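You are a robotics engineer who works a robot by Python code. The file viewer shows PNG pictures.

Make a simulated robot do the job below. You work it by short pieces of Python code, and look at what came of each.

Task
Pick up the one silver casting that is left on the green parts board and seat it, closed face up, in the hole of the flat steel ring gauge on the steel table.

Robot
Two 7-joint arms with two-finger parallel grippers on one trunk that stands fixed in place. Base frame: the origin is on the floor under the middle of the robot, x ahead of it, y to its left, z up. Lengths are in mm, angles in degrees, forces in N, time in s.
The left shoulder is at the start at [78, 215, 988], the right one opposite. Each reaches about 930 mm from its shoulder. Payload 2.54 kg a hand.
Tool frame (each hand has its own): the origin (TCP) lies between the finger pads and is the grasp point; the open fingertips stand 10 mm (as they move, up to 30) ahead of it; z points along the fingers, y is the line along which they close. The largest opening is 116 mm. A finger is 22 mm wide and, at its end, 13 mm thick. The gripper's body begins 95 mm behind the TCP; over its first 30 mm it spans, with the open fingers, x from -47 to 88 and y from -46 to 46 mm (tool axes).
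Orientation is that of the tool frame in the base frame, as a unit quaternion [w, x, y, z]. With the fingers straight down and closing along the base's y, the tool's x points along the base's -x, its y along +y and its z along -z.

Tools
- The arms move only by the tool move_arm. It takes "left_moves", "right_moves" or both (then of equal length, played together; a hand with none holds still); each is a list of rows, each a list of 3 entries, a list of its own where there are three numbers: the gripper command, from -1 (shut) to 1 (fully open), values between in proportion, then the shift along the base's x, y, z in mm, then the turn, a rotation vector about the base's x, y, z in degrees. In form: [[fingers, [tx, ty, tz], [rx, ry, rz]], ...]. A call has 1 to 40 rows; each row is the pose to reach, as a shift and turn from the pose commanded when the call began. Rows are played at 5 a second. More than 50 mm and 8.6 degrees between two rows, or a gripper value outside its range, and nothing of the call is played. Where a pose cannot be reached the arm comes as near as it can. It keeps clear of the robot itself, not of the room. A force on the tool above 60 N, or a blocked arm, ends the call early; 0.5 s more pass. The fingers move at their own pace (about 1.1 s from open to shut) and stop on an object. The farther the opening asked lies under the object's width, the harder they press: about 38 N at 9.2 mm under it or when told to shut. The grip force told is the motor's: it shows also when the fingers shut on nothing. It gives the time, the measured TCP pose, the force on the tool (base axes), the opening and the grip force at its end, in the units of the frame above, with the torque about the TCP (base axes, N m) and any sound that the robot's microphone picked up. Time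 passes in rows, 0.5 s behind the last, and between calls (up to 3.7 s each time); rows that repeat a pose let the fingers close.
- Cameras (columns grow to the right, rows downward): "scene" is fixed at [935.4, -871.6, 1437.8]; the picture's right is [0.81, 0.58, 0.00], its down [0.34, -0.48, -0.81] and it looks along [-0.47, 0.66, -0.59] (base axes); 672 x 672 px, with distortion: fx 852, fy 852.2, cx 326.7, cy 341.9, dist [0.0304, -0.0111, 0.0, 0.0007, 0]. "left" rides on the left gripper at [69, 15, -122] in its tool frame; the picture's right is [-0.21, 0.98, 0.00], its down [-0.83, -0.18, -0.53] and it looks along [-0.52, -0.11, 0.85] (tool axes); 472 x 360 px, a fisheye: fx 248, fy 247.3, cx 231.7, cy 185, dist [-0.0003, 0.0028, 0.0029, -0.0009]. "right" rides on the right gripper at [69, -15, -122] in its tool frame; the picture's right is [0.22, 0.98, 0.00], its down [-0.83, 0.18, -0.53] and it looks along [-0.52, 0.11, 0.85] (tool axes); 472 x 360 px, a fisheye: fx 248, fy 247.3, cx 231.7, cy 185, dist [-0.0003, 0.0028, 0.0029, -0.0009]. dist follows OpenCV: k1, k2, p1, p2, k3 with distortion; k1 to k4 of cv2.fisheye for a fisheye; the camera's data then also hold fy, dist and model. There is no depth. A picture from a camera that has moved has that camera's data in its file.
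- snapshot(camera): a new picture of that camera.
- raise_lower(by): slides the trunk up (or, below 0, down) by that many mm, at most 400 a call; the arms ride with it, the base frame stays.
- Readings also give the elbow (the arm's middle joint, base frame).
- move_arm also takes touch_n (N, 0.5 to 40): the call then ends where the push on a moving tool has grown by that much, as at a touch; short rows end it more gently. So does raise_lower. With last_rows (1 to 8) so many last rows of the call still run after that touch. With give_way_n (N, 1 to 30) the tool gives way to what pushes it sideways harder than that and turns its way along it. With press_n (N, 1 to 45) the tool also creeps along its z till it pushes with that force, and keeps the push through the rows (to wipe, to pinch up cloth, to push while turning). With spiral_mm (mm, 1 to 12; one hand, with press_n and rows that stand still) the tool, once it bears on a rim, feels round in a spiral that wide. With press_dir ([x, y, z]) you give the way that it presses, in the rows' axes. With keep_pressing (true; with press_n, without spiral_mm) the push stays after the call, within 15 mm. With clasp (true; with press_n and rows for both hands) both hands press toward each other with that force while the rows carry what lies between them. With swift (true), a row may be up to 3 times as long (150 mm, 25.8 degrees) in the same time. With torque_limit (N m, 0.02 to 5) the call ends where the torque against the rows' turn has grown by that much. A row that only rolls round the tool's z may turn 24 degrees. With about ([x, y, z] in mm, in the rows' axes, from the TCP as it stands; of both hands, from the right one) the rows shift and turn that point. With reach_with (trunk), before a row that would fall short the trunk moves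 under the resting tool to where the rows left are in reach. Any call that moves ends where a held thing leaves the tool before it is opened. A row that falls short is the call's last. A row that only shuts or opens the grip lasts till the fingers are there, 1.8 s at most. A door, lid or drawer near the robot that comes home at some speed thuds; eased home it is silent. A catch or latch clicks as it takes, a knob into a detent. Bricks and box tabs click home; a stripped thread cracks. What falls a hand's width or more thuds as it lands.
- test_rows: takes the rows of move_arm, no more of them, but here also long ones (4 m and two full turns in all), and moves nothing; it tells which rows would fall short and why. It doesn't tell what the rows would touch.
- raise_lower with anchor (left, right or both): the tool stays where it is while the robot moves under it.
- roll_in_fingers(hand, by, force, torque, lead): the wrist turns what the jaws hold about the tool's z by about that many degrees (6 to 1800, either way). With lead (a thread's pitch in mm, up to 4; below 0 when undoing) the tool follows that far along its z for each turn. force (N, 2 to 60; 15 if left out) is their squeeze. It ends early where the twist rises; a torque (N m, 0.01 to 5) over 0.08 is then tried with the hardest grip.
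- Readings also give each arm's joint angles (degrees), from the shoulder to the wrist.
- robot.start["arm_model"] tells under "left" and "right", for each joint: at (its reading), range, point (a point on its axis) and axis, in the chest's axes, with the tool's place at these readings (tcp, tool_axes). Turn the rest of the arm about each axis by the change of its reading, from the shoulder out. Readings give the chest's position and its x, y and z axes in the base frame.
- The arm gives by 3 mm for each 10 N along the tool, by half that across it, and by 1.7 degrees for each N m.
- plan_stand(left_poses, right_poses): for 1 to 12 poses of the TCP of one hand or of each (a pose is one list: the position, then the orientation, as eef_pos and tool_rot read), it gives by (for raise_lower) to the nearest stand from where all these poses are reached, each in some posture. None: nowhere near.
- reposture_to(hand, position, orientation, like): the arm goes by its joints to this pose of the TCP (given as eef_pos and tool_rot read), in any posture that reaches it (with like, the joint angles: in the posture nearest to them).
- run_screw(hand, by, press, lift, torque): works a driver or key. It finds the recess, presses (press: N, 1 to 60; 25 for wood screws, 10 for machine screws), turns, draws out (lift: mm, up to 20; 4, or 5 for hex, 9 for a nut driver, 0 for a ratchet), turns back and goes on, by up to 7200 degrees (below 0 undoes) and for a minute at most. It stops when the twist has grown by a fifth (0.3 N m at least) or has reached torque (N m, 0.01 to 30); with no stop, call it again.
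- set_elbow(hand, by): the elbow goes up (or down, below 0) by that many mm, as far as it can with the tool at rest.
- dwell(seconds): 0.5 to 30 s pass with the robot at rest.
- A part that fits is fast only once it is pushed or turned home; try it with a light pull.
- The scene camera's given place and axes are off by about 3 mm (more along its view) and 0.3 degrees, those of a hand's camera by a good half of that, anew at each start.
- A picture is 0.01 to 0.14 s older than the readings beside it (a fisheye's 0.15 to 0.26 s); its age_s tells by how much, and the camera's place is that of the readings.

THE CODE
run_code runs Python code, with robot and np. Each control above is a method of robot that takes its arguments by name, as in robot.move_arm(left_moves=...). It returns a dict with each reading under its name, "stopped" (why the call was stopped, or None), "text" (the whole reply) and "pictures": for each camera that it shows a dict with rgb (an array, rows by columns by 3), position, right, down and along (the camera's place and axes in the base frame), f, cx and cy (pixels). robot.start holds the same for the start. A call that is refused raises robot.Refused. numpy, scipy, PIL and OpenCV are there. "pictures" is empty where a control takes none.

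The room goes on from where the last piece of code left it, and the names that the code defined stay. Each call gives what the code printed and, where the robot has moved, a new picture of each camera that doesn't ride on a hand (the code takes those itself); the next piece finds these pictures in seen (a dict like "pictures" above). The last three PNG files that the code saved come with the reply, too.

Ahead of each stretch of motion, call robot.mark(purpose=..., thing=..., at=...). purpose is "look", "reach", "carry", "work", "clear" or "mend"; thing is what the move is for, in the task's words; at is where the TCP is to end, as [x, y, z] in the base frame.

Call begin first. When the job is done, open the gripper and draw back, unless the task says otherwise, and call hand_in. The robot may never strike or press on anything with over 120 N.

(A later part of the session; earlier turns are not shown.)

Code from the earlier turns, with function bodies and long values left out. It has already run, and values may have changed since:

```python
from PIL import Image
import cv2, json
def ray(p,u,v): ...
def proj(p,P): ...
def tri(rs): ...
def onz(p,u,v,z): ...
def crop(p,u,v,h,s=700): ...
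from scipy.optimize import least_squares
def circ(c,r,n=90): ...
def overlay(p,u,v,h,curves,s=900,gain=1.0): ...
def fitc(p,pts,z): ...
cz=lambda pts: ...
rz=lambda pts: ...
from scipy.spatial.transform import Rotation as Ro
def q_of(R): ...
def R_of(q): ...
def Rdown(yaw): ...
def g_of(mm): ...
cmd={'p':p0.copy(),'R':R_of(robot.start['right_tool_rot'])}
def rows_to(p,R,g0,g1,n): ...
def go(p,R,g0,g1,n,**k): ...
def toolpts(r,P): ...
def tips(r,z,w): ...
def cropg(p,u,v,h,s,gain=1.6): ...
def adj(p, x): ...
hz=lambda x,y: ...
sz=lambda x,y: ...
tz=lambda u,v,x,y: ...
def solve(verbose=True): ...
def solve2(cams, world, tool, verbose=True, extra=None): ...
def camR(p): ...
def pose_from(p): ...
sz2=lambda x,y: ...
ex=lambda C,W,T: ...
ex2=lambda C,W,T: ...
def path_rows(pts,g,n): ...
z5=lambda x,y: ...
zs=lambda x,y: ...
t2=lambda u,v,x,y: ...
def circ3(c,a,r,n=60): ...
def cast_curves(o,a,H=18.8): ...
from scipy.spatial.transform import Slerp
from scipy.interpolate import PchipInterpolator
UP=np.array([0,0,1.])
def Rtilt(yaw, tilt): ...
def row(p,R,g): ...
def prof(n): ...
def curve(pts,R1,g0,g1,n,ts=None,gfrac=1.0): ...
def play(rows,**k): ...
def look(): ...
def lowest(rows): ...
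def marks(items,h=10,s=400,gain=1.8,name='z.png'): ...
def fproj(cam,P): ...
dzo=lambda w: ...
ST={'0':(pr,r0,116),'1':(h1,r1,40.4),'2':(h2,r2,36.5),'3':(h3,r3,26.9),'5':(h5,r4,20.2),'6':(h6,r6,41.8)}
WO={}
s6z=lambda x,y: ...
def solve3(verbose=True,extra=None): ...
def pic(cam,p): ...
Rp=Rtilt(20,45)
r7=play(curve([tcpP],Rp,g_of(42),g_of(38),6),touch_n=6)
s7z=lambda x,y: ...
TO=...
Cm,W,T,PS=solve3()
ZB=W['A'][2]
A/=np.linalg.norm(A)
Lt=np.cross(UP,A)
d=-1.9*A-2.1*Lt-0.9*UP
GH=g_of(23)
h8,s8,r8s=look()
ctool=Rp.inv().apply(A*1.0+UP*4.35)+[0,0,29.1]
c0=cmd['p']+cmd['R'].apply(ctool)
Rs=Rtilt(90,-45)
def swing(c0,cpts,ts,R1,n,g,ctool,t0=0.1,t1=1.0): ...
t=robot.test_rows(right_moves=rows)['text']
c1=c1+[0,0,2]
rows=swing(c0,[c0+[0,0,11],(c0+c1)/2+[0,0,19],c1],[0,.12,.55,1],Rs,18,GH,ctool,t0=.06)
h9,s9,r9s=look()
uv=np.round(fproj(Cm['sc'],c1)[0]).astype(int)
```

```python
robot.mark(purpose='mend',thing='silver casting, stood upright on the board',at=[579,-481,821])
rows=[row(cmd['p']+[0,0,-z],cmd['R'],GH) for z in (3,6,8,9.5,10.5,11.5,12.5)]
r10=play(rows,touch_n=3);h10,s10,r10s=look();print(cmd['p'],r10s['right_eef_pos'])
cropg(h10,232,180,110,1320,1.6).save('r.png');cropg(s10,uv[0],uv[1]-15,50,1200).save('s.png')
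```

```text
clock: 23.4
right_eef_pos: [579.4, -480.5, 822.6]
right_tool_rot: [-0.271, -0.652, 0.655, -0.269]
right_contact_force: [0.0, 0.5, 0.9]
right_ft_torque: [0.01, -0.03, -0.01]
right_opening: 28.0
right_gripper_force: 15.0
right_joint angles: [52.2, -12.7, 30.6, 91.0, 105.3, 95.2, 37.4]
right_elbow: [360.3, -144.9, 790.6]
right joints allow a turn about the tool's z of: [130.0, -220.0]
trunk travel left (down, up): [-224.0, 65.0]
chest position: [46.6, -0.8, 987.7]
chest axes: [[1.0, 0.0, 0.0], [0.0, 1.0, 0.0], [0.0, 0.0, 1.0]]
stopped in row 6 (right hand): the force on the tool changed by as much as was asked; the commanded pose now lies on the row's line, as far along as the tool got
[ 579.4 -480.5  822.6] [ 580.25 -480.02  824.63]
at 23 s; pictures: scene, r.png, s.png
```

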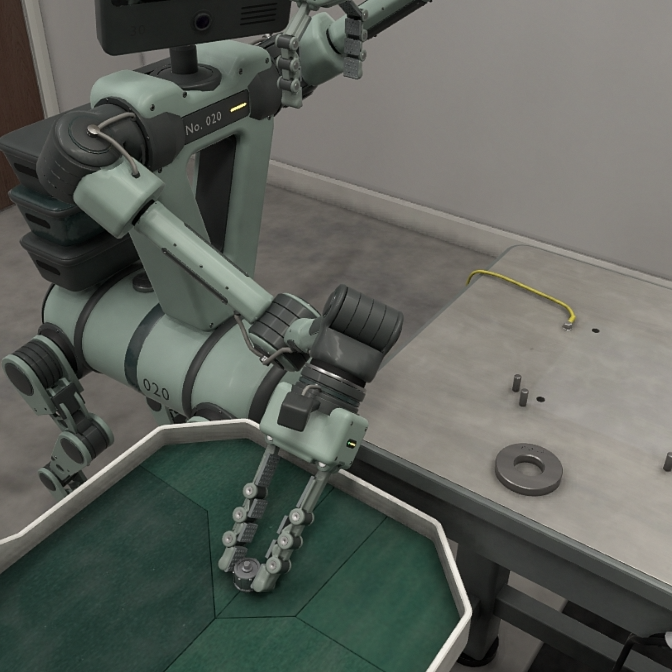

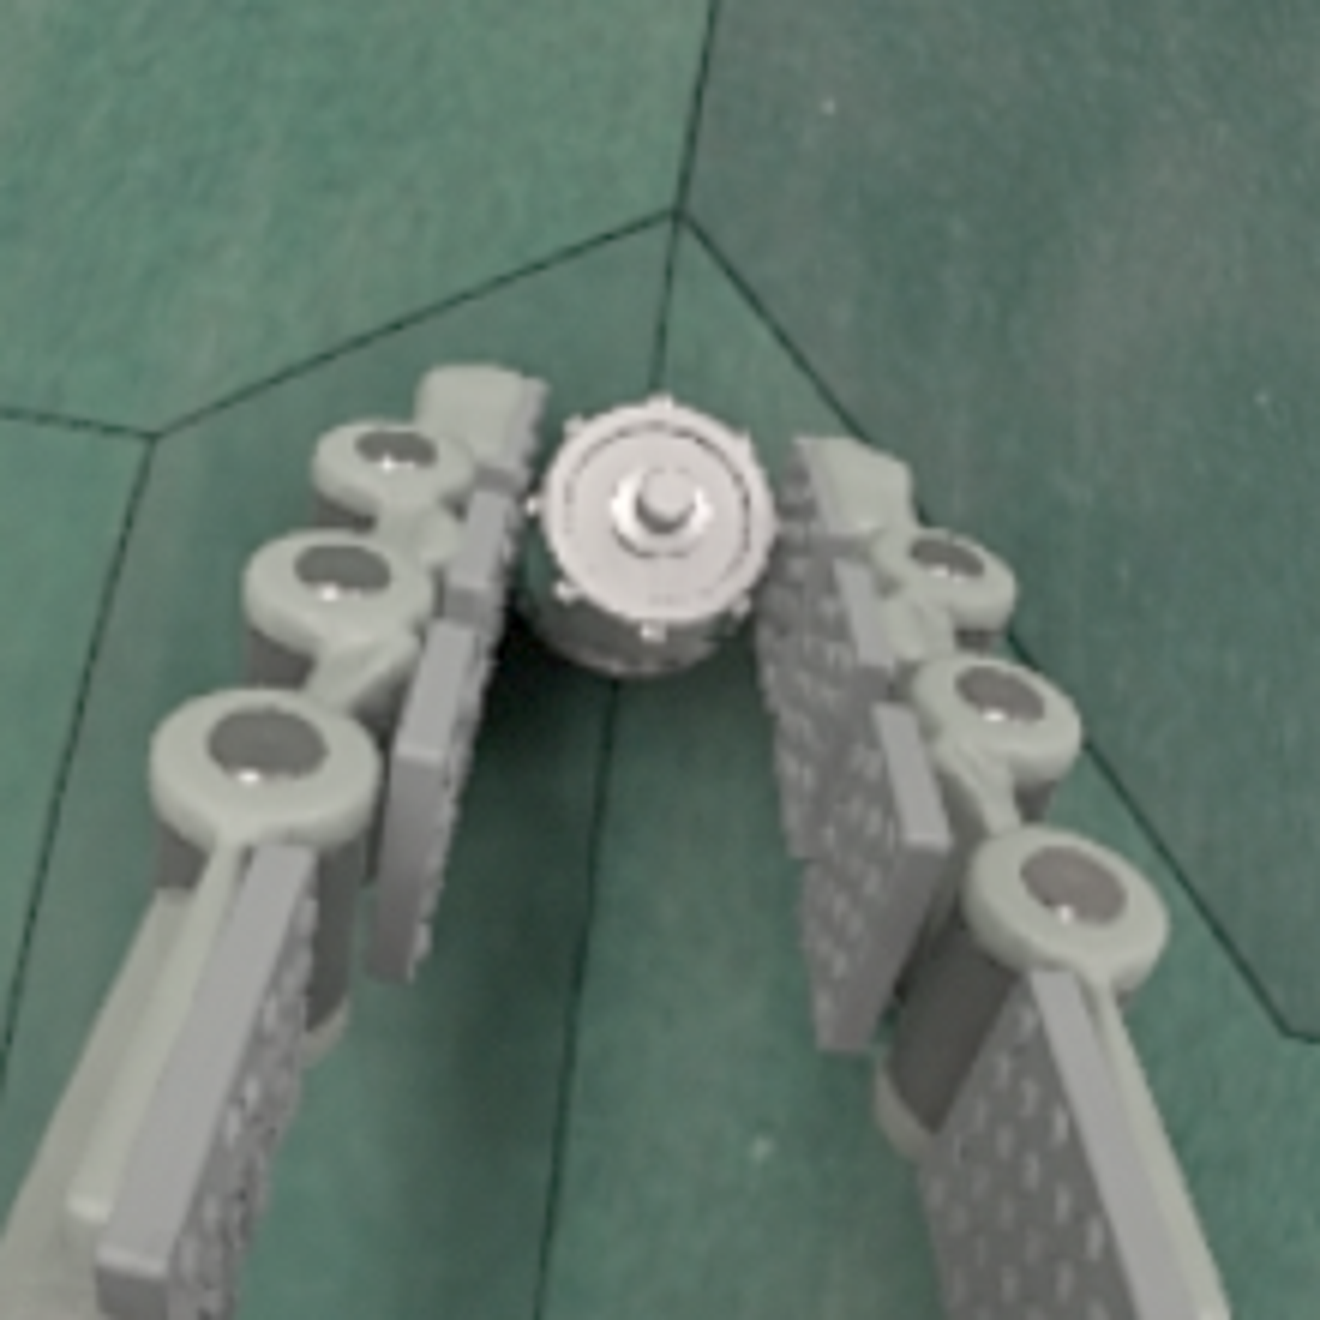

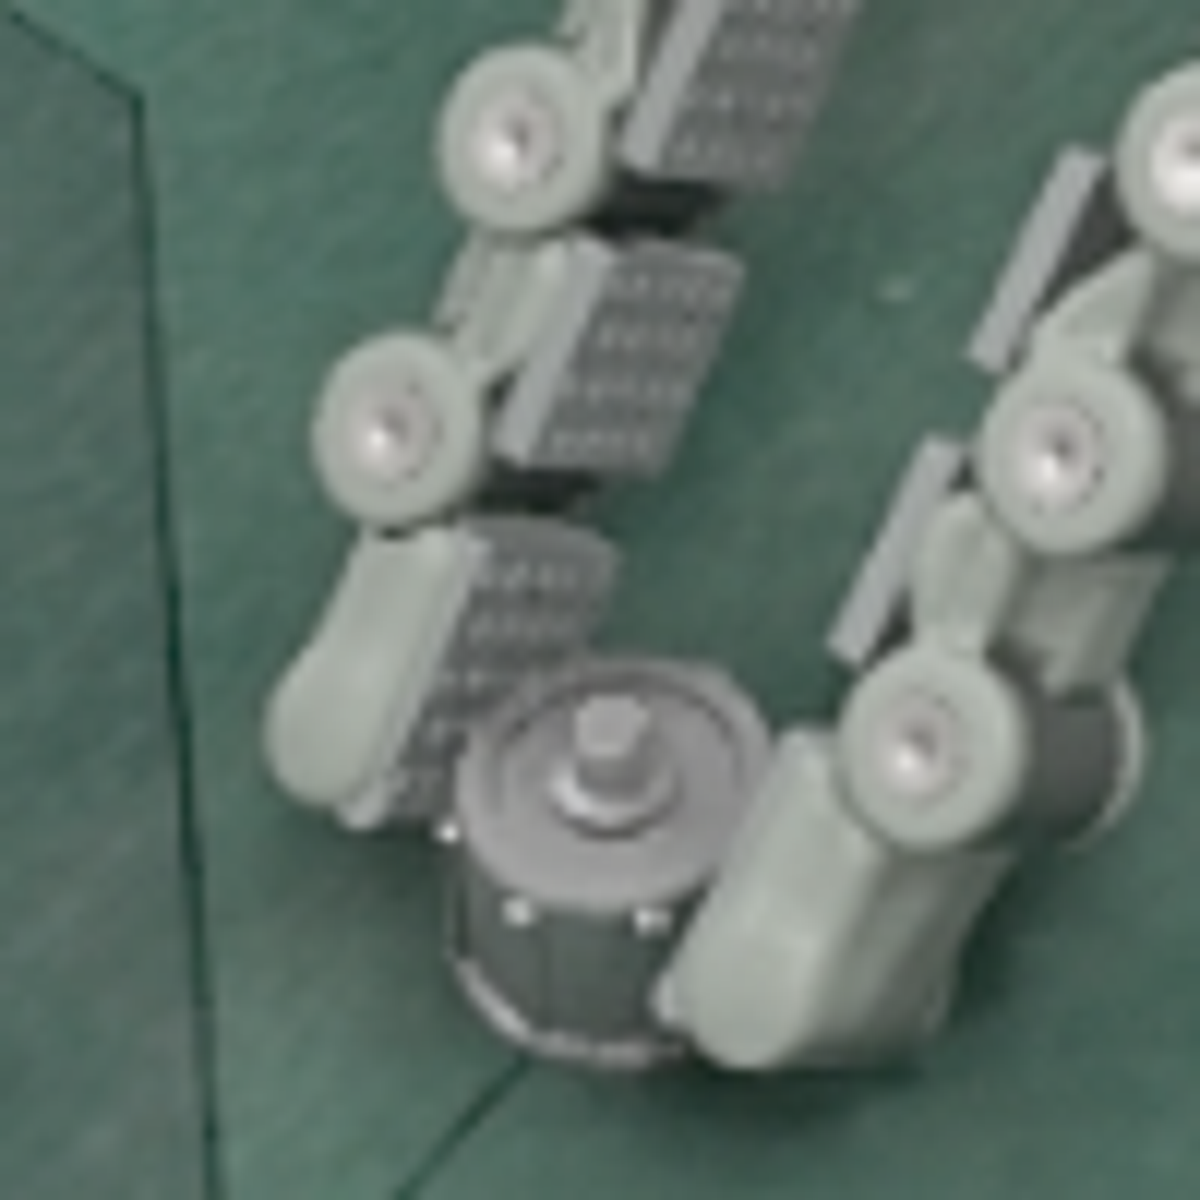

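```python
cmd['p']=np.array([578,-478.77,822.9]);cmd['R']=Rs
M=robot.start['arm_model']['right'];AT=np.array(M['at']);PT=np.array(M['point']);AX=np.array(M['axis']);AX/=np.linalg.norm(AX,axis=1)[:,None];RG=np.array(M['range'])
def fk(q,chest):
    Rr=np.eye(3);t=np.zeros(3);pts=[]
    for i in range(7):
        pts.append(Rr@PT[i]+t)
        Ri=cv2.Rodrigues(AX[i]*np.radians(q[i]-AT[i]))[0];t=t+Rr@(PT[i]-Ri@PT[i]);Rr=Rr@Ri
    return Rr@np.array(M['tcp'])+t+chest,Rr@np.array(M['tool_axes']).T,np.array(pts)+chest
ch=np.array(r10['chest position']);q10=np.array(r10['right_joint angles'])
p_,R_,pts=fk(q10,ch);print(p_,pts[3],pts[5])
def ik(p,Rr,q0,ez=None,w=.02):
    def f(q):
        a,b,pts=fk(q,ch);r=[a-p,cv2.Rodrigues(b@Rr.T)[0].ravel()*300,(q-q0)*w]
        if ez is not None:r.append([(pts[3][2]-ez)*.3])
        return np.concatenate(r)
    r=least_squares(f,np.clip(q0,RG[:,0]+.1,RG[:,1]-.1),bounds=(RG[:,0],RG[:,1]));return r.x,np.linalg.norm(r.fun[:6]),fk(r.x,ch)[2][3]
cc=cmd['p']+Rs.apply(ctool);print(cc)
Rv=Rdown(110)
cvert=np.array([0,0,29.1-(cc[2]-ZB-5.5)])
def regrip_rows(n=9):
    sl=Slerp([0,1],Ro.concatenate([Rs,Rv]));out=[row(cmd['p'],Rs,g_of(42))]
    for t in prof(n):
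        Rr=sl(t);ct=ctool*(1-t)+cvert*t;out.append(row(cc+[0,0,5*np.sin(np.pi*min(1,t)**.7)]-Rr.apply(ct),Rr,g_of(42)))
    return out
rows=regrip_rows();lowest(rows);print(robot.test_rows(right_moves=rows)['text'])
q=q10.copy()
for r in rows:
    q,e,el=ik(cmd['p']+r[1],(Ro.from_rotvec(r[2],degrees=True)*Rs).as_matrix(),q);print(q.round(0),round(e,1),el.round(0))
```

```text
[ 577.91 -480.43  823.83] [ 358.72 -148.77  790.61] [ 579.23 -314.71  990.3 ]
[ 578.   -495.    803.32]
[ 578.   -499.13  802.54] tip low 0.3 body low 62.4
[ 578.05 -499.01  804.1 ] tip low 2.0 body low 67.9
[ 578.17 -498.67  805.64] tip low 3.9 body low 78.9
[ 578.27 -498.16  806.21] tip low 5.1 body low 91.3
[ 578.31 -497.57  805.79] tip low 5.6 body low 101.9
[ 578.31 -496.94  804.72] tip low 5.7 body low 111.0
[ 578.25 -496.27  803.27] tip low 5.7 body low 118.7
[ 578.13 -495.59  801.66] tip low 5.7 body low 125.0
[ 578.04 -495.17  800.65] tip low 5.7 body low 128.4
[ 578.   -495.    800.26] tip low 5.8 body low 129.6
every row is in reach
[ 52. -13.  30.  91. 106.  95.  37.] 0.0 [ 357. -148.  789.]
[ 53. -13.  32.  91. 106.  96.  35.] 0.0 [ 362. -147.  796.]
[ 57. -13.  35.  91. 107.  97.  30.] 0.0 [ 373. -148.  813.]
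[ 61. -12.  39.  90. 109. 101.  25.] 0.0 [ 385. -154.  833.]
[ 65. -11.  43.  88. 110. 103.  20.] 0.0 [ 396. -163.  854.]
[ 69. -10.  48.  85. 110. 106.  15.] 0.0 [ 406. -173.  877.]
[ 72.  -7.  51.  82. 112. 110.  12.] 0.0 [ 413. -190.  893.]
[ 77.  -5.  58.  77. 109. 111.   8.] 0.0 [ 421. -201.  921.]
[ 79.  -3.  61.  74. 109. 112.   6.] 0.0 [ 423. -214.  933.]
[ 81.  -3.  63.  73. 108. 112.   6.] 0.0 [ 424. -218.  940.]
at 23 s; pictures: scene
```

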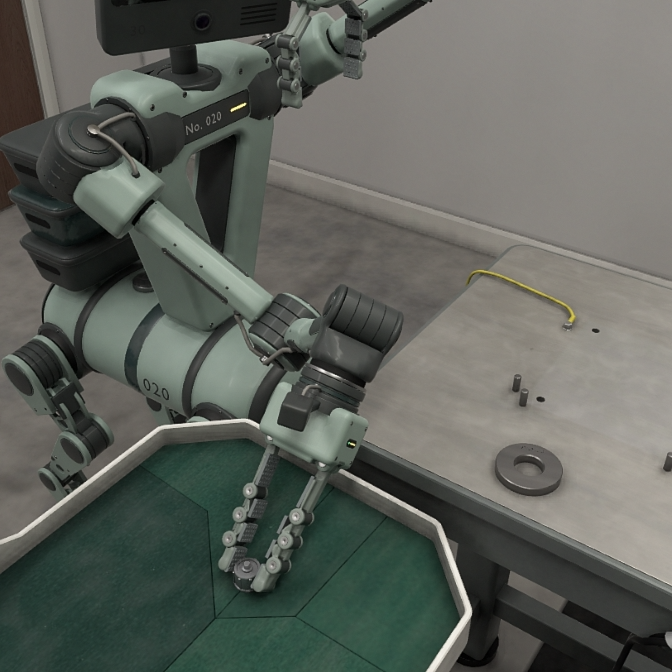

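```python
Rv=Rdown(90);cvert=np.array([0,0,29.1-(cc[2]-ZB-5.5)])
rows=regrip_rows(8);t=robot.test_rows(right_moves=rows)['text'];print(t)
if t.startswith('every'):
    robot.mark(purpose='mend',thing='silver casting, deeper grip from above',at=[float(x) for x in cmd['p']+rows[-1][1]])
    r11=play(rows);h11,s11,r11s=look();print(cmd['p'],r11s['right_eef_pos'])
    cropg(h11,232,180,110,1320,1.6).save('r.png');cropg(s11,uv[0],uv[1]-15,50,1200).save('s.png')
    pp=[np.round(fproj((h11['position'],camR(h11).as_matrix(),h11),W[k])[0]).astype(int) for k in 'ABC'];print(pp);marks([(h11,*q) for q in pp])
```

```text
Traceback (most recent call last):
  File "code31", line 3, in <module>
    rows=regrip_rows(8);t=robot.test_rows(right_moves=rows)['text'];print(t)
  File "code30", line 24, in regrip_rows
    Rr=sl(t);ct=ctool*(1-t)+cvert*t;out.append(row(cc+[0,0,5*np.sin(np.pi*min(1,t)**.7)]-Rr.apply(ct),Rr,g_of(42)))
ValueError: Interpolation times must be within the range [0, 1], both inclusive.
at 23 s; pictures: none, as the robot has not moved
```

```python
def prof(n):
    v=np.minimum(1,np.minimum((np.arange(n)+.7)/2.2,(n-np.arange(n)-.3)/2.7));return np.clip(np.cumsum(v)/v.sum(),0,1)
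rows=regrip_rows(8);t=robot.test_rows(right_moves=rows)['text'];print(t);lowest(rows)
if t.startswith('every'):
    robot.mark(purpose='mend',thing='silver casting, deeper grip from above',at=[float(x) for x in cmd['p']+rows[-1][1]])
    r11=play(rows);h11,s11,r11s=look();print(cmd['p'],r11s['right_eef_pos'])
    cropg(h11,232,180,110,1320,1.6).save('r.png');cropg(s11,uv[0],uv[1]-15,50,1200).save('s.png')
    pp=[np.round(fproj((h11['position'],camR(h11).as_matrix(),h11),W[k])[0]).astype(int) for k in 'ABC'];print(pp);marks([(h11,*q) for q in pp])
```

```text
every row is in reach
[ 578.   -499.13  802.54] tip low 0.3 body low 62.4
[ 578.   -498.99  804.26] tip low 2.4 body low 69.1
[ 578.   -498.59  805.84] tip low 4.8 body low 82.4
[ 578.   -497.97  806.15] tip low 6.3 body low 96.7
[ 578.   -497.27  805.3 ] tip low 6.8 body low 108.4
[ 578.   -496.51  803.75] tip low 6.6 body low 117.8
[ 578.   -495.71  801.9 ] tip low 6.2 body low 124.9
[ 578.   -495.2   800.72] tip low 5.9 body low 128.4
[ 578.   -495.    800.26] tip low 5.8 body low 129.6
clock: 26.1
right_eef_pos: [578.9, -498.0, 831.1]
right_tool_rot: [0.001, -0.707, 0.707, -0.001]
right_contact_force: [-0.1, -0.2, -0.5]
right_ft_torque: [0.0, -0.02, 0.01]
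right_opening: 42.1
right_gripper_force: 0.0
right_joint angles: [83.3, -3.3, 66.2, 72.5, 104.2, 109.9, 24.7]
right_elbow: [424.9, -214.2, 955.6]
right joints allow a turn about the tool's z of: [140.0, -190.0]
trunk travel left (down, up): [-224.0, 65.0]
chest position: [46.5, -0.8, 987.6]
chest axes: [[1.0, 0.0, 0.0001], [0.0, 1.0, 0.0], [-0.0001, 0.0, 1.0]]
[ 578.   -495.    829.06] [ 579.15 -496.12  830.8 ]
[array([244,  85]), array([149, 130]), array([321, 218])]
at 26 s; pictures: scene, r.png, s.png, z.png
```

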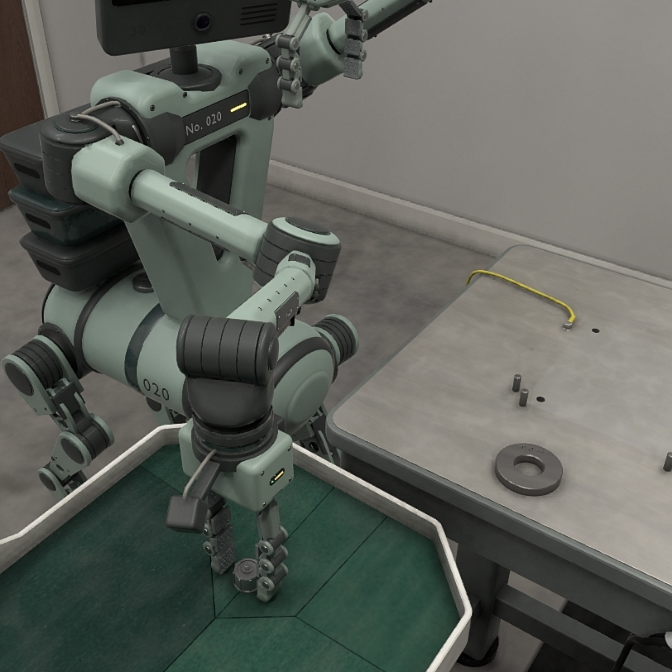

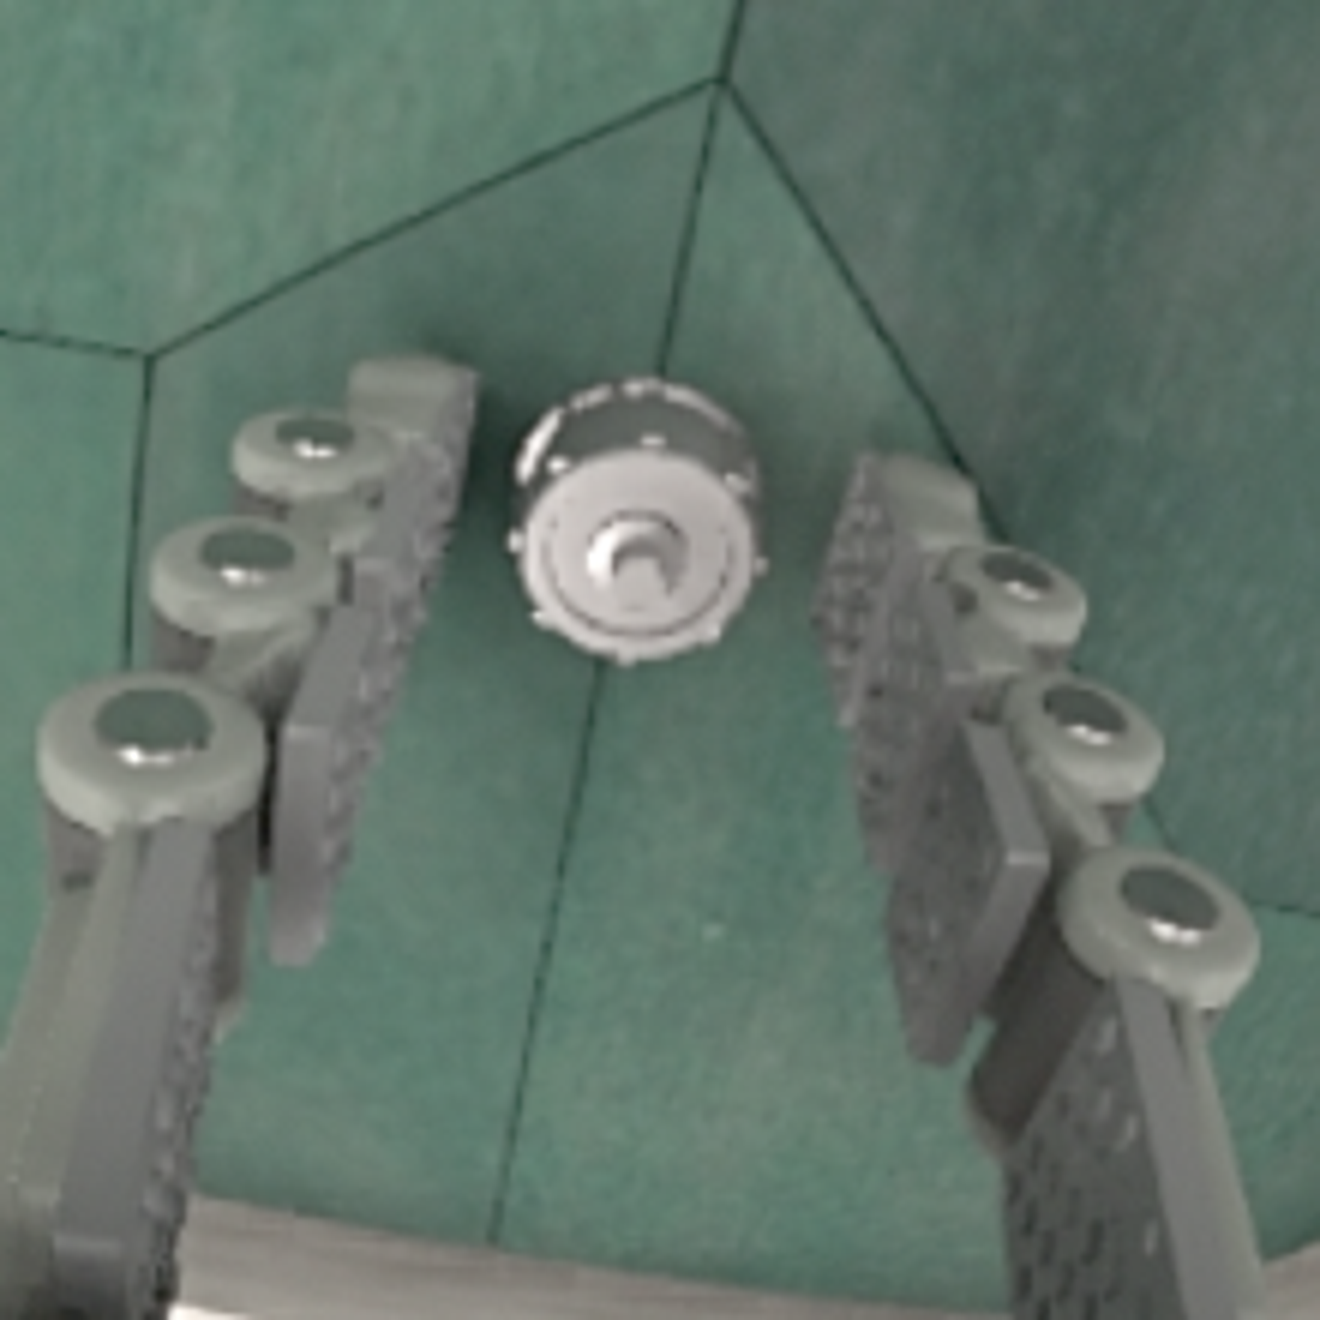

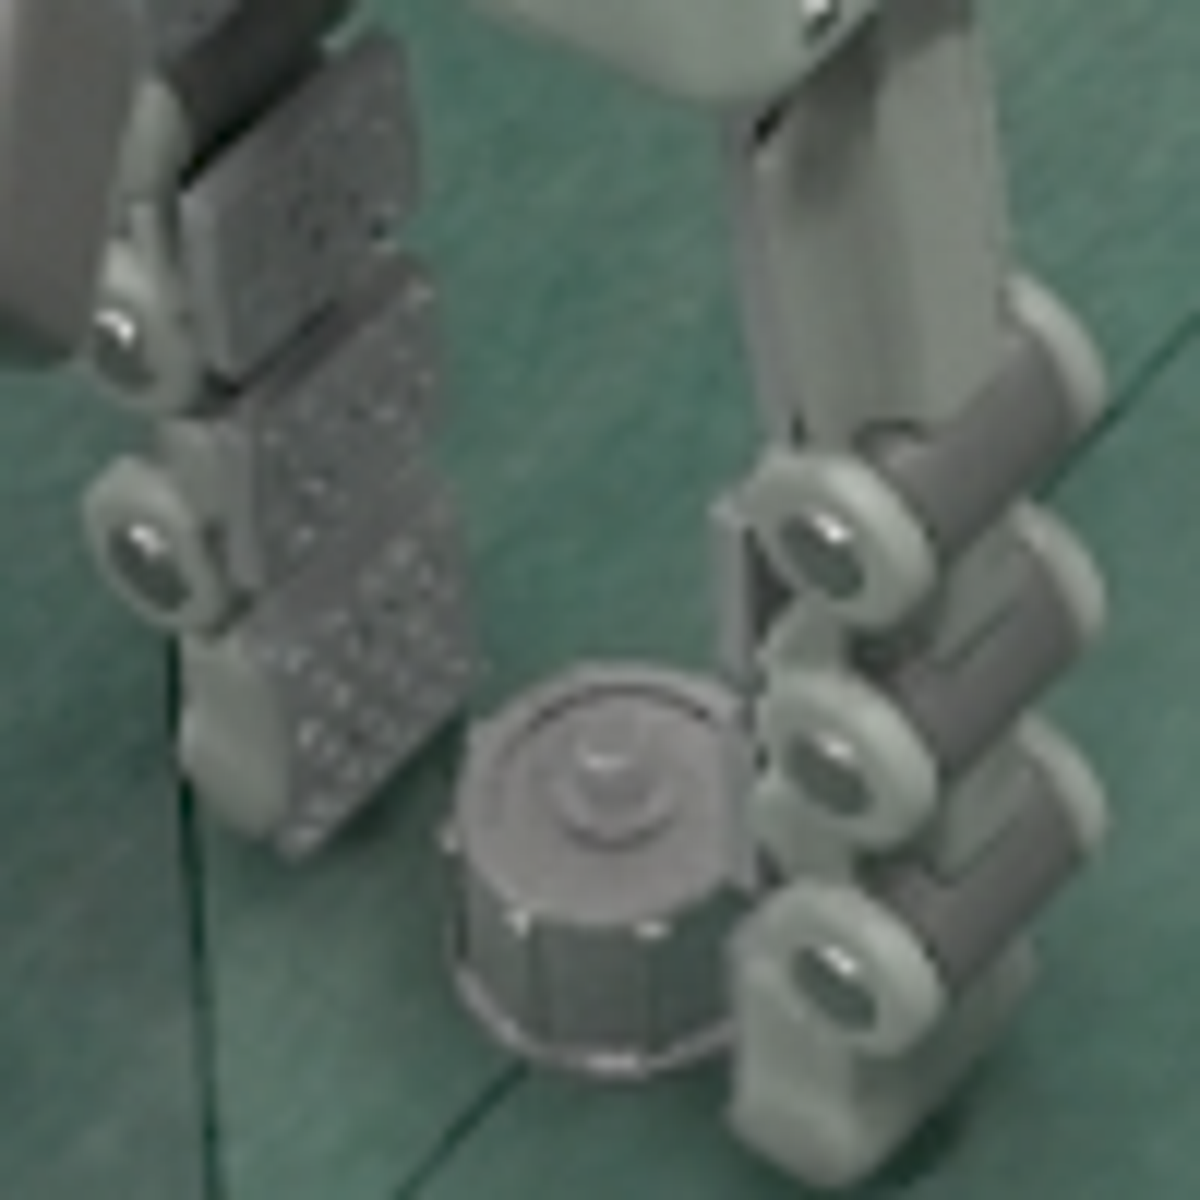

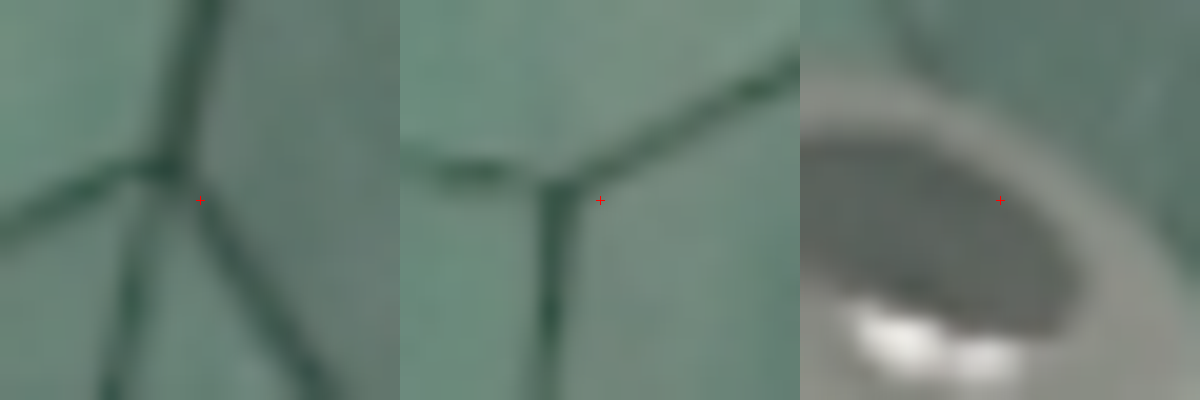

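```python
s11z=lambda x,y:(196+x/12-.5,503+y/12-.5)
ST['11']=(h11,r11,42.1);ST['10']=(h10,r10,27.4)
WO['A']+=[('11',t2(244,85,168,165)),('10',hz(680,212))];WO['B']+=[('11',t2(149,130,560,190)),('10',hz(154,435))];WO['C']+=[('10',hz(1287,1032))]
WO['cast11']=[('11',hz(638,553)),('sc',s11z(617,792))]
WO['cast10']=[('10',hz(659,511)),('sc',s11z(614,782))]
TO+=[('rv1','sc','11',1,1,s11z(149,567)),('rv2','sc','11',1,1,s11z(123,352)),('rv1','sc','11',1,-1,s11z(836,988)),('rv2','sc','11',1,-1,s11z(828,772)),('rv3','sc','11',1,-1,s11z(822,551)),('cp','sc','11',1,1,s11z(300,860)),
 ('rv1','11','11',1,-1,hz(315,437)),('rv1','11','11',1,1,hz(1017,575)),('rv2','11','11',1,-1,hz(246,557)),('rv2','11','11',1,1,hz(1084,713)),('rv3','11','11',1,-1,hz(153,723)),('rv3','11','11',1,1,hz(1168,902)),('cp','11','11',1,-1,hz(480,373)),('cp','11','11',1,1,hz(865,453)),
 ('rv1','sc','10',1,1,s11z(394,430)),('rv2','sc','10',1,1,s11z(518,140)),('rv1','sc','10',1,-1,s11z(921,748)),('rv2','sc','10',1,-1,s11z(1062,452)),
 ('rv1','10','10',1,-1,hz(394,448)),('rv1','10','10',1,1,hz(946,557)),('rv2','10','10',1,-1,hz(342,572)),('rv2','10','10',1,1,hz(1000,697)),('rv3','10','10',1,-1,hz(267,743)),('rv3','10','10',1,1,hz(1073,884))]
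ex3=lambda Cm,W,T,PS:[(W['cast11'][2]-W['cast'][2])/.2]
Cm,W,T,PS=solve3(extra=ex3);ZB=W['A'][2]
tp=PS['11'][0]+PS['11'][1]@[0,0,T['cp'][2]+dzo(28)];print('cast-tip',W['cast11']-tp,'tip over board',tp[2]-ZB,'height',W['cast11'][2]-ZB)
print('corner over board at touch',[(PS['10'][0]+PS['10'][1]@[-10.6,s*14,T['cp'][2]+dzo(28)])[2]-ZB for s in (1,-1)])
```

```text
rms 0.73 [('p27', 3.2), ('p62', -1.9), ('B/7', 2.5), ('C/1', 1.9), ('C/6', -2.1), ('rv3/sc/1', 1.8), ('cp/1/1', -2.3), ('rv1/3/3', 2.0), ('cp/6/6', -2.9), ('cp/6/6', 1.9), ('cp/11/11', -1.8)]
[[-0.15  0.38 -2.74  0.36  0.18 -0.09]
 [ 0.13  0.7   0.9  -0.27  0.1   0.05]
 [-0.12  0.54  0.19 -0.17 -0.03 -0.03]]
0 tcp [ 348.53 -448.79 1121.17] minus reading [ 0.23  0.41 -0.03] [ 0.04 -0.04  0.16]
1 tcp [ 547.75 -556.19  864.49] minus reading [-0.75  0.11  0.09] [ 0.85  0.3  -0.18]
2 tcp [ 549.18 -559.41  836.15] minus reading [ 0.48 -0.41  0.35] [0.07 0.17 0.12]
3 tcp [ 549.48 -555.38  833.85] minus reading [-0.92  1.12  0.55] [-0.06 -0.01 -0.03]
5 tcp [ 624.62 -443.54  922.6 ] minus reading [ 1.52 -0.04  0.1 ] [-0.37  0.09 -0.12]
6 tcp [ 560.54 -474.27  847.94] minus reading [ 0.64 -0.47  0.24] [-0.06 -0.15  0.37]
7 tcp [ 574.43 -469.25  825.7 ] minus reading [-0.77  0.15  0.5 ] [0.07 0.11 0.  ]
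11 tcp [ 578.52 -496.8   829.43] minus reading [-0.38  1.2  -1.67] [-0.12  0.14 -0.1 ]
10 tcp [ 579.51 -479.73  824.25] minus reading [0.11 0.77 1.65] [-0.22 -0.34 -0.02]
{'cast': [549.7, -556.8, 813.1], 'A': [580.9, -543.0, 794.6], 'B': [638.1, -500.4, 794.7], 'C': [489.2, -451.5, 794.5], 'hole1': [711.3, -156.1, 850.4], 'hole2': [710.9, 3.5, 850.4], 'ring': [747.0, -266.9, 858.6], 'cast3': [549.9, -556.6, 813.1], 'boss': [579.8, -464.7, 809.1], 'open': [601.7, -456.8, 808.7], 'cast11': [579.6, -495.8, 813.1], 'cast10': [579.2, -495.2, 813.3]}
{'rv1': [11.8, 12.6, 2.2], 'rv2': [11.7, 13.2, -21.8], 'rv3': [12.1, 13.8, -45.9], 'cp': [10.6, 0.3, 28.6]}
cast-tip [ 1.11  1.04 12.67] tip over board 5.8831646692312916 height 18.55246042609633
corner over board at touch [np.float64(1.6575157467752888), np.float64(1.7972192532765803)]
at 26 s; pictures: none, as the robot has not moved
```

```python
d=np.array([1.0,1.0,-0.3])
robot.mark(purpose='reach',thing='silver casting',at=[579.5,-496,829.5])
rows=[row(cmd['p']+d,cmd['R'],g_of(35)),row(cmd['p']+d,cmd['R'],GH),row(cmd['p']+d,cmd['R'],GH)]
r12=play(rows);h12,s12,r12s=look();print(cmd['p'],r12s['right_eef_pos'])
cropg(h12,232,180,110,1320,1.6).save('r.png');cropg(s12,uv[0],uv[1]-15,50,1200).save('s.png')
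D=W['ring']-W['cast11'];dz=W['ring'][2]-ZB+9
carry=path_rows([[0,0,0],[0,0,14],[D[0]*.12,D[1]*.12,50],[D[0]*.5,D[1]*.5,86],[D[0]*.9,D[1]*.9,86],[D[0],D[1],dz]],GH,16)
print(D,dz);print(robot.test_rows(right_moves=carry)['text'])
q=np.array(r12['right_joint angles'])
for r in carry:
    q,e,el=ik(cmd['p']+r[1],Rv.as_matrix(),q);print((cmd['p']+r[1]).round(0),q.round(0),round(e,1),el.round(0))
```

```text
clock: 27.2
right_eef_pos: [578.5, -496.0, 829.9]
right_tool_rot: [0.001, -0.707, 0.707, -0.001]
right_contact_force: [-0.2, -0.3, -0.7]
right_mean force: [-0.12, -0.3, 0.03]
right_ft_torque: [-0.03, 0.01, 0.03]
right_opening: 27.5
right_gripper_force: 14.4
right_joint angles: [83.4, -4.0, 67.3, 73.0, 103.5, 108.9, 24.6]
right_elbow: [430.1, -207.9, 960.0]
right joints allow a turn about the tool's z of: [140.0, -190.0]
trunk travel left (down, up): [-224.0, 65.0]
chest position: [47.6, 0.1, 992.2]
chest axes: [[1.0, 0.0, -0.0001], [0.0, 1.0, 0.0], [0.0001, 0.0, 1.0]]
[ 579.   -494.    828.76] [ 580.55 -495.8   829.98]
[167.38 228.92  45.48] 73.03172408706143
every row is in reach
[ 579. -494.  834.] [ 84.  -4.  67.  73. 103. 109.  25.] 0.0 [ 426. -210.  960.]
[ 579. -494.  845.] [ 85.  -4.  67.  72. 102. 110.  25.] 0.0 [ 427. -211.  968.]
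[ 585. -486.  861.] [ 87.  -4.  66.  71. 101. 111.  26.] 0.0 [ 427. -208.  978.]
[ 599. -467.  878.] [ 89.  -6.  66.  68. 100. 112.  29.] 0.0 [ 427. -200.  990.]
[ 612. -449.  891.] [ 90.  -7.  66.  66. 100. 112.  32.] 0.0 [ 426. -193.  999.]
[ 627. -429.  902.] [ 92.  -8.  66.  63. 100. 113.  36.] 0.0 [ 425. -186. 1009.]
[ 642. -408.  910.] [ 93.  -9.  66.  60. 100. 113.  40.] 0.0 [ 424. -180. 1015.]
[ 658. -386.  914.] [ 94. -10.  66.  56. 101. 113.  44.] 0.0 [ 423. -175. 1021.]
[ 673. -365.  915.] [ 95. -10.  66.  53. 102. 112.  49.] 0.0 [ 423. -172. 1024.]
[ 689. -343.  915.] [ 96. -11.  67.  48. 102. 111.  54.] 0.0 [ 422. -170. 1030.]
[ 705. -322.  915.] [ 97. -10.  68.  43. 103. 110.  59.] 0.0 [ 421. -172. 1036.]
[ 721. -300.  915.] [ 98.  -9.  69.  35. 104. 109.  64.] 0.0 [ 421. -179. 1043.]
[ 732. -284.  914.] [ 99.  -7.  70.  28. 104. 108.  70.] 0.0 [ 421. -189. 1050.]
[ 740. -274.  908.] [ 99.  -6.  71.  23. 105. 106.  73.] 0.0 [ 421. -198. 1052.]
[ 745. -267.  903.] [100.  -5.  71.  19. 105. 105.  76.] 0.0 [ 421. -206. 1053.]
[ 746. -265.  902.] [100.  -4.  71.  18. 105. 105.  77.] 0.0 [ 421. -209. 1053.]
at 27 s; pictures: scene, r.png, s.png
```

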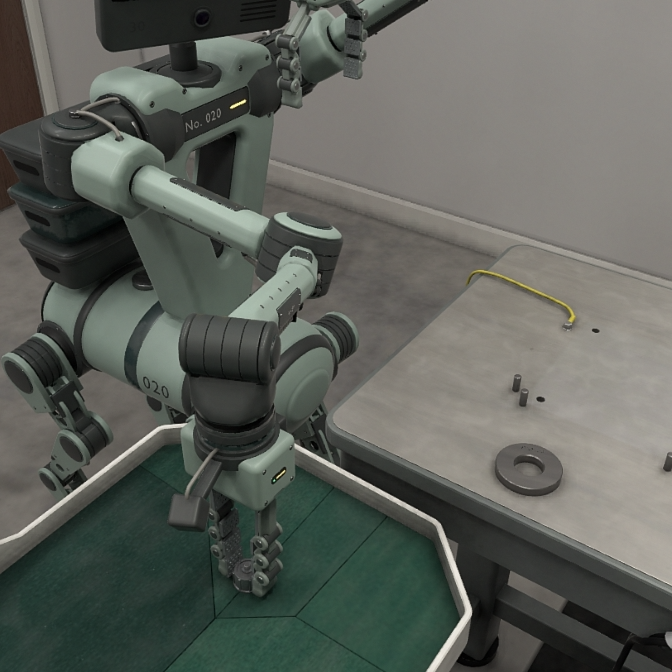

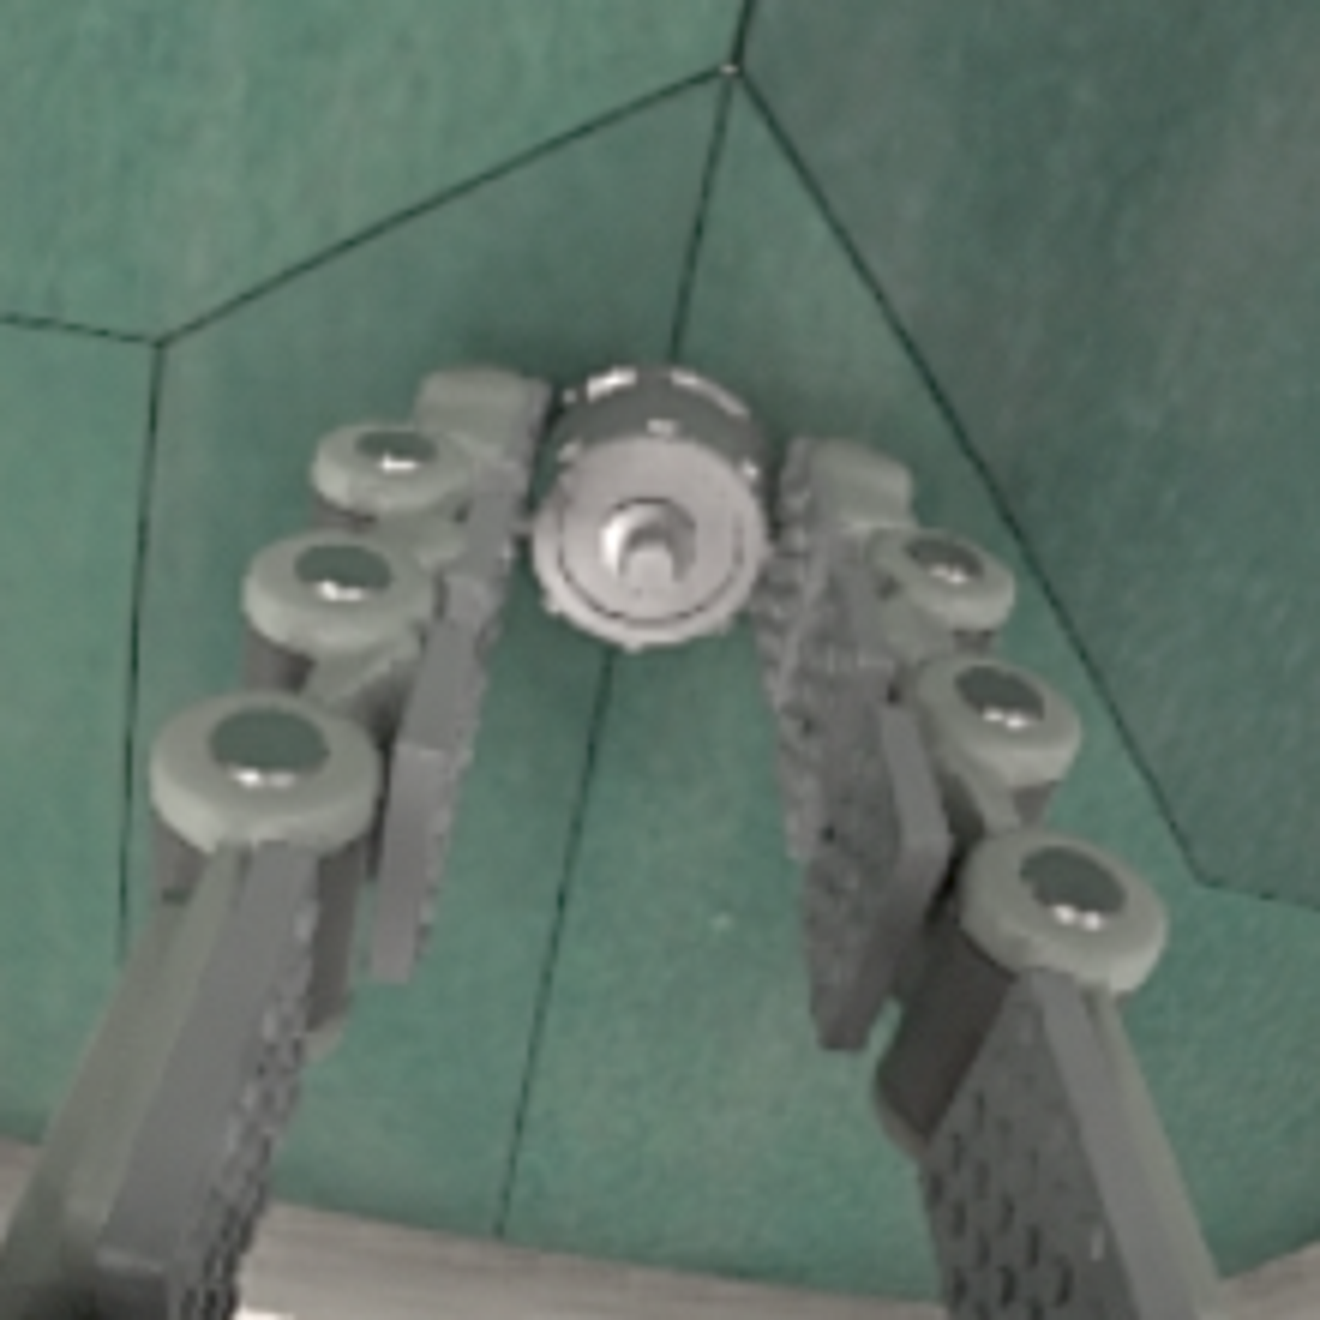

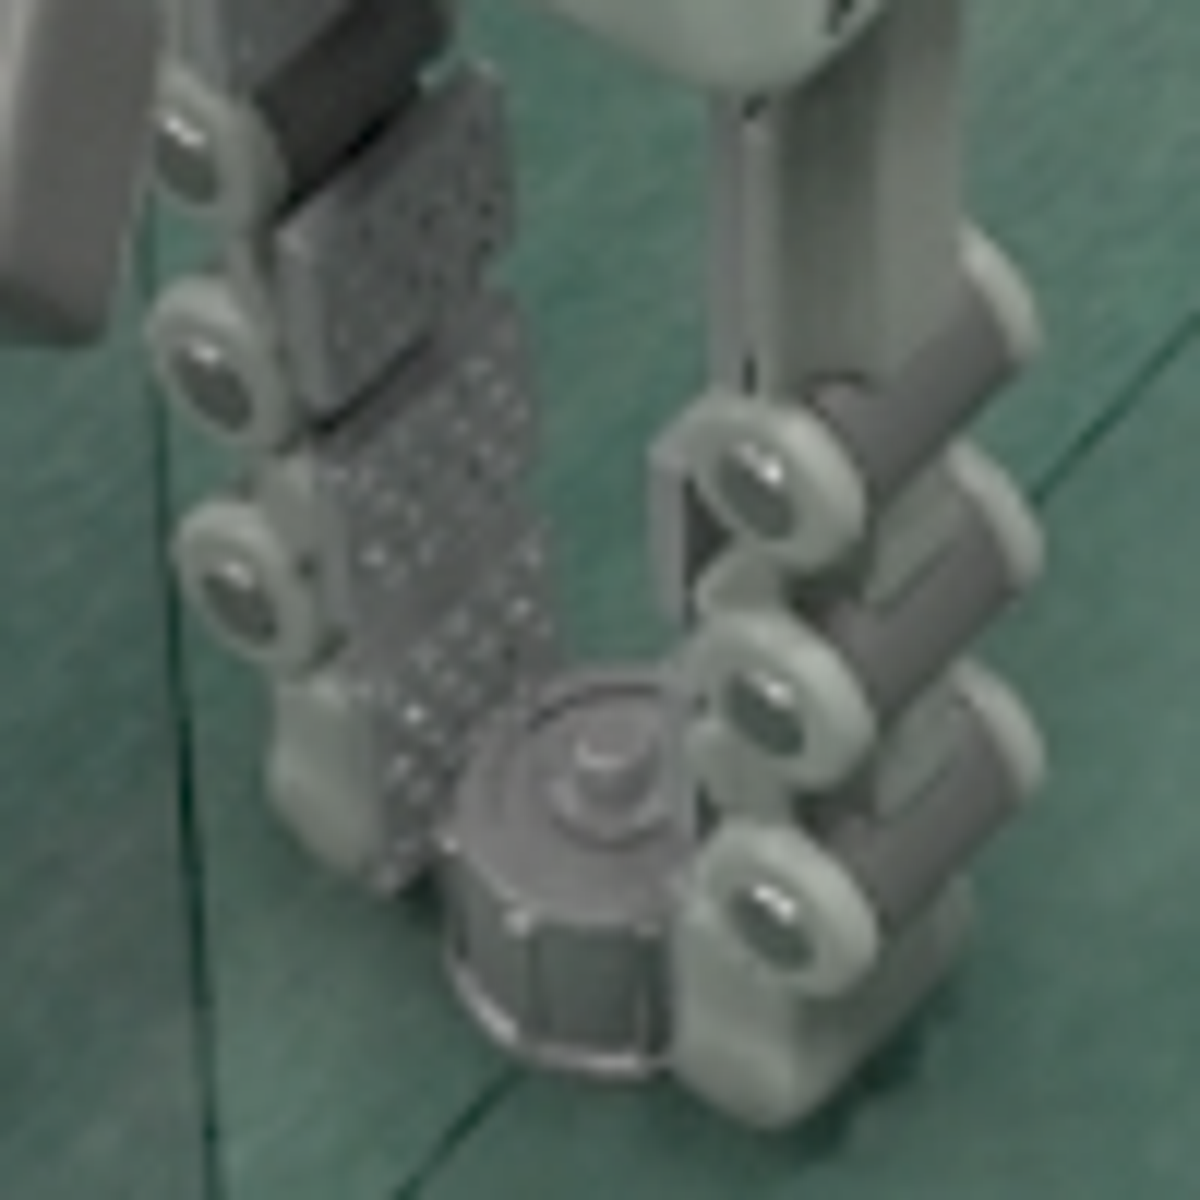

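```python
pg=cmd['p'].copy();hover=pg+[D[0],D[1],dz]
robot.mark(purpose='carry',thing='silver casting to the ring gauge',at=[747,-267,888])
mid=pg+[D[0]*.27,D[1]*.27,52]
r13=play(curve([pg+[0,0,9],pg+[D[0]*.07,D[1]*.07,28],mid],Rv,GH,GH,8));h13,s13,r13s=look()
o=Image.new('RGB',(1600,800));o.paste(cropg(h12,230,155,32,800),(0,0));o.paste(cropg(h13,230,155,32,800),(800,0));o.save('z.png')
def shift(a,b,u,v,h=11):
    A_=cv2.cvtColor(a['rgb'],cv2.COLOR_RGB2GRAY).astype(np.float32);B_=cv2.cvtColor(b['rgb'],cv2.COLOR_RGB2GRAY).astype(np.float32)
    up=lambda x:cv2.resize(x,None,fx=8,fy=8,interpolation=cv2.INTER_CUBIC)
    m=cv2.matchTemplate(up(B_[v-h-8:v+h+8,u-h-8:u+h+8]),up(A_[v-h:v+h,u-h:u+h]),cv2.TM_CCOEFF_NORMED);_,mx,_,l=cv2.minMaxLoc(m);return (np.array(l)-64)/8,mx
print(shift(h12,h13,230,160,20))
```

```text
clock: 29.1
right_eef_pos: [624.3, -433.7, 881.3]
right_tool_rot: [0.0, -0.707, 0.707, -0.001]
right_contact_force: [-0.2, 0.0, -0.7]
right_ft_torque: [-0.02, 0.02, 0.02]
right_opening: 27.5
right_gripper_force: 14.1
right_joint angles: [96.6, -10.5, 78.8, 65.7, 89.0, 103.8, 34.2]
right_elbow: [424.6, -167.7, 1035.9]
right joints allow a turn about the tool's z of: [130.0, -200.0]
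trunk travel left (down, up): [-228.0, 61.0]
chest position: [48.1, 1.1, 990.0]
chest axes: [[1.0, 0.0, -0.0001], [0.0, 1.0, 0.0], [0.0001, 0.0, 1.0]]
(array([0., 0.]), 0.9876581430435181)
at 29 s; pictures: scene, z.png
```

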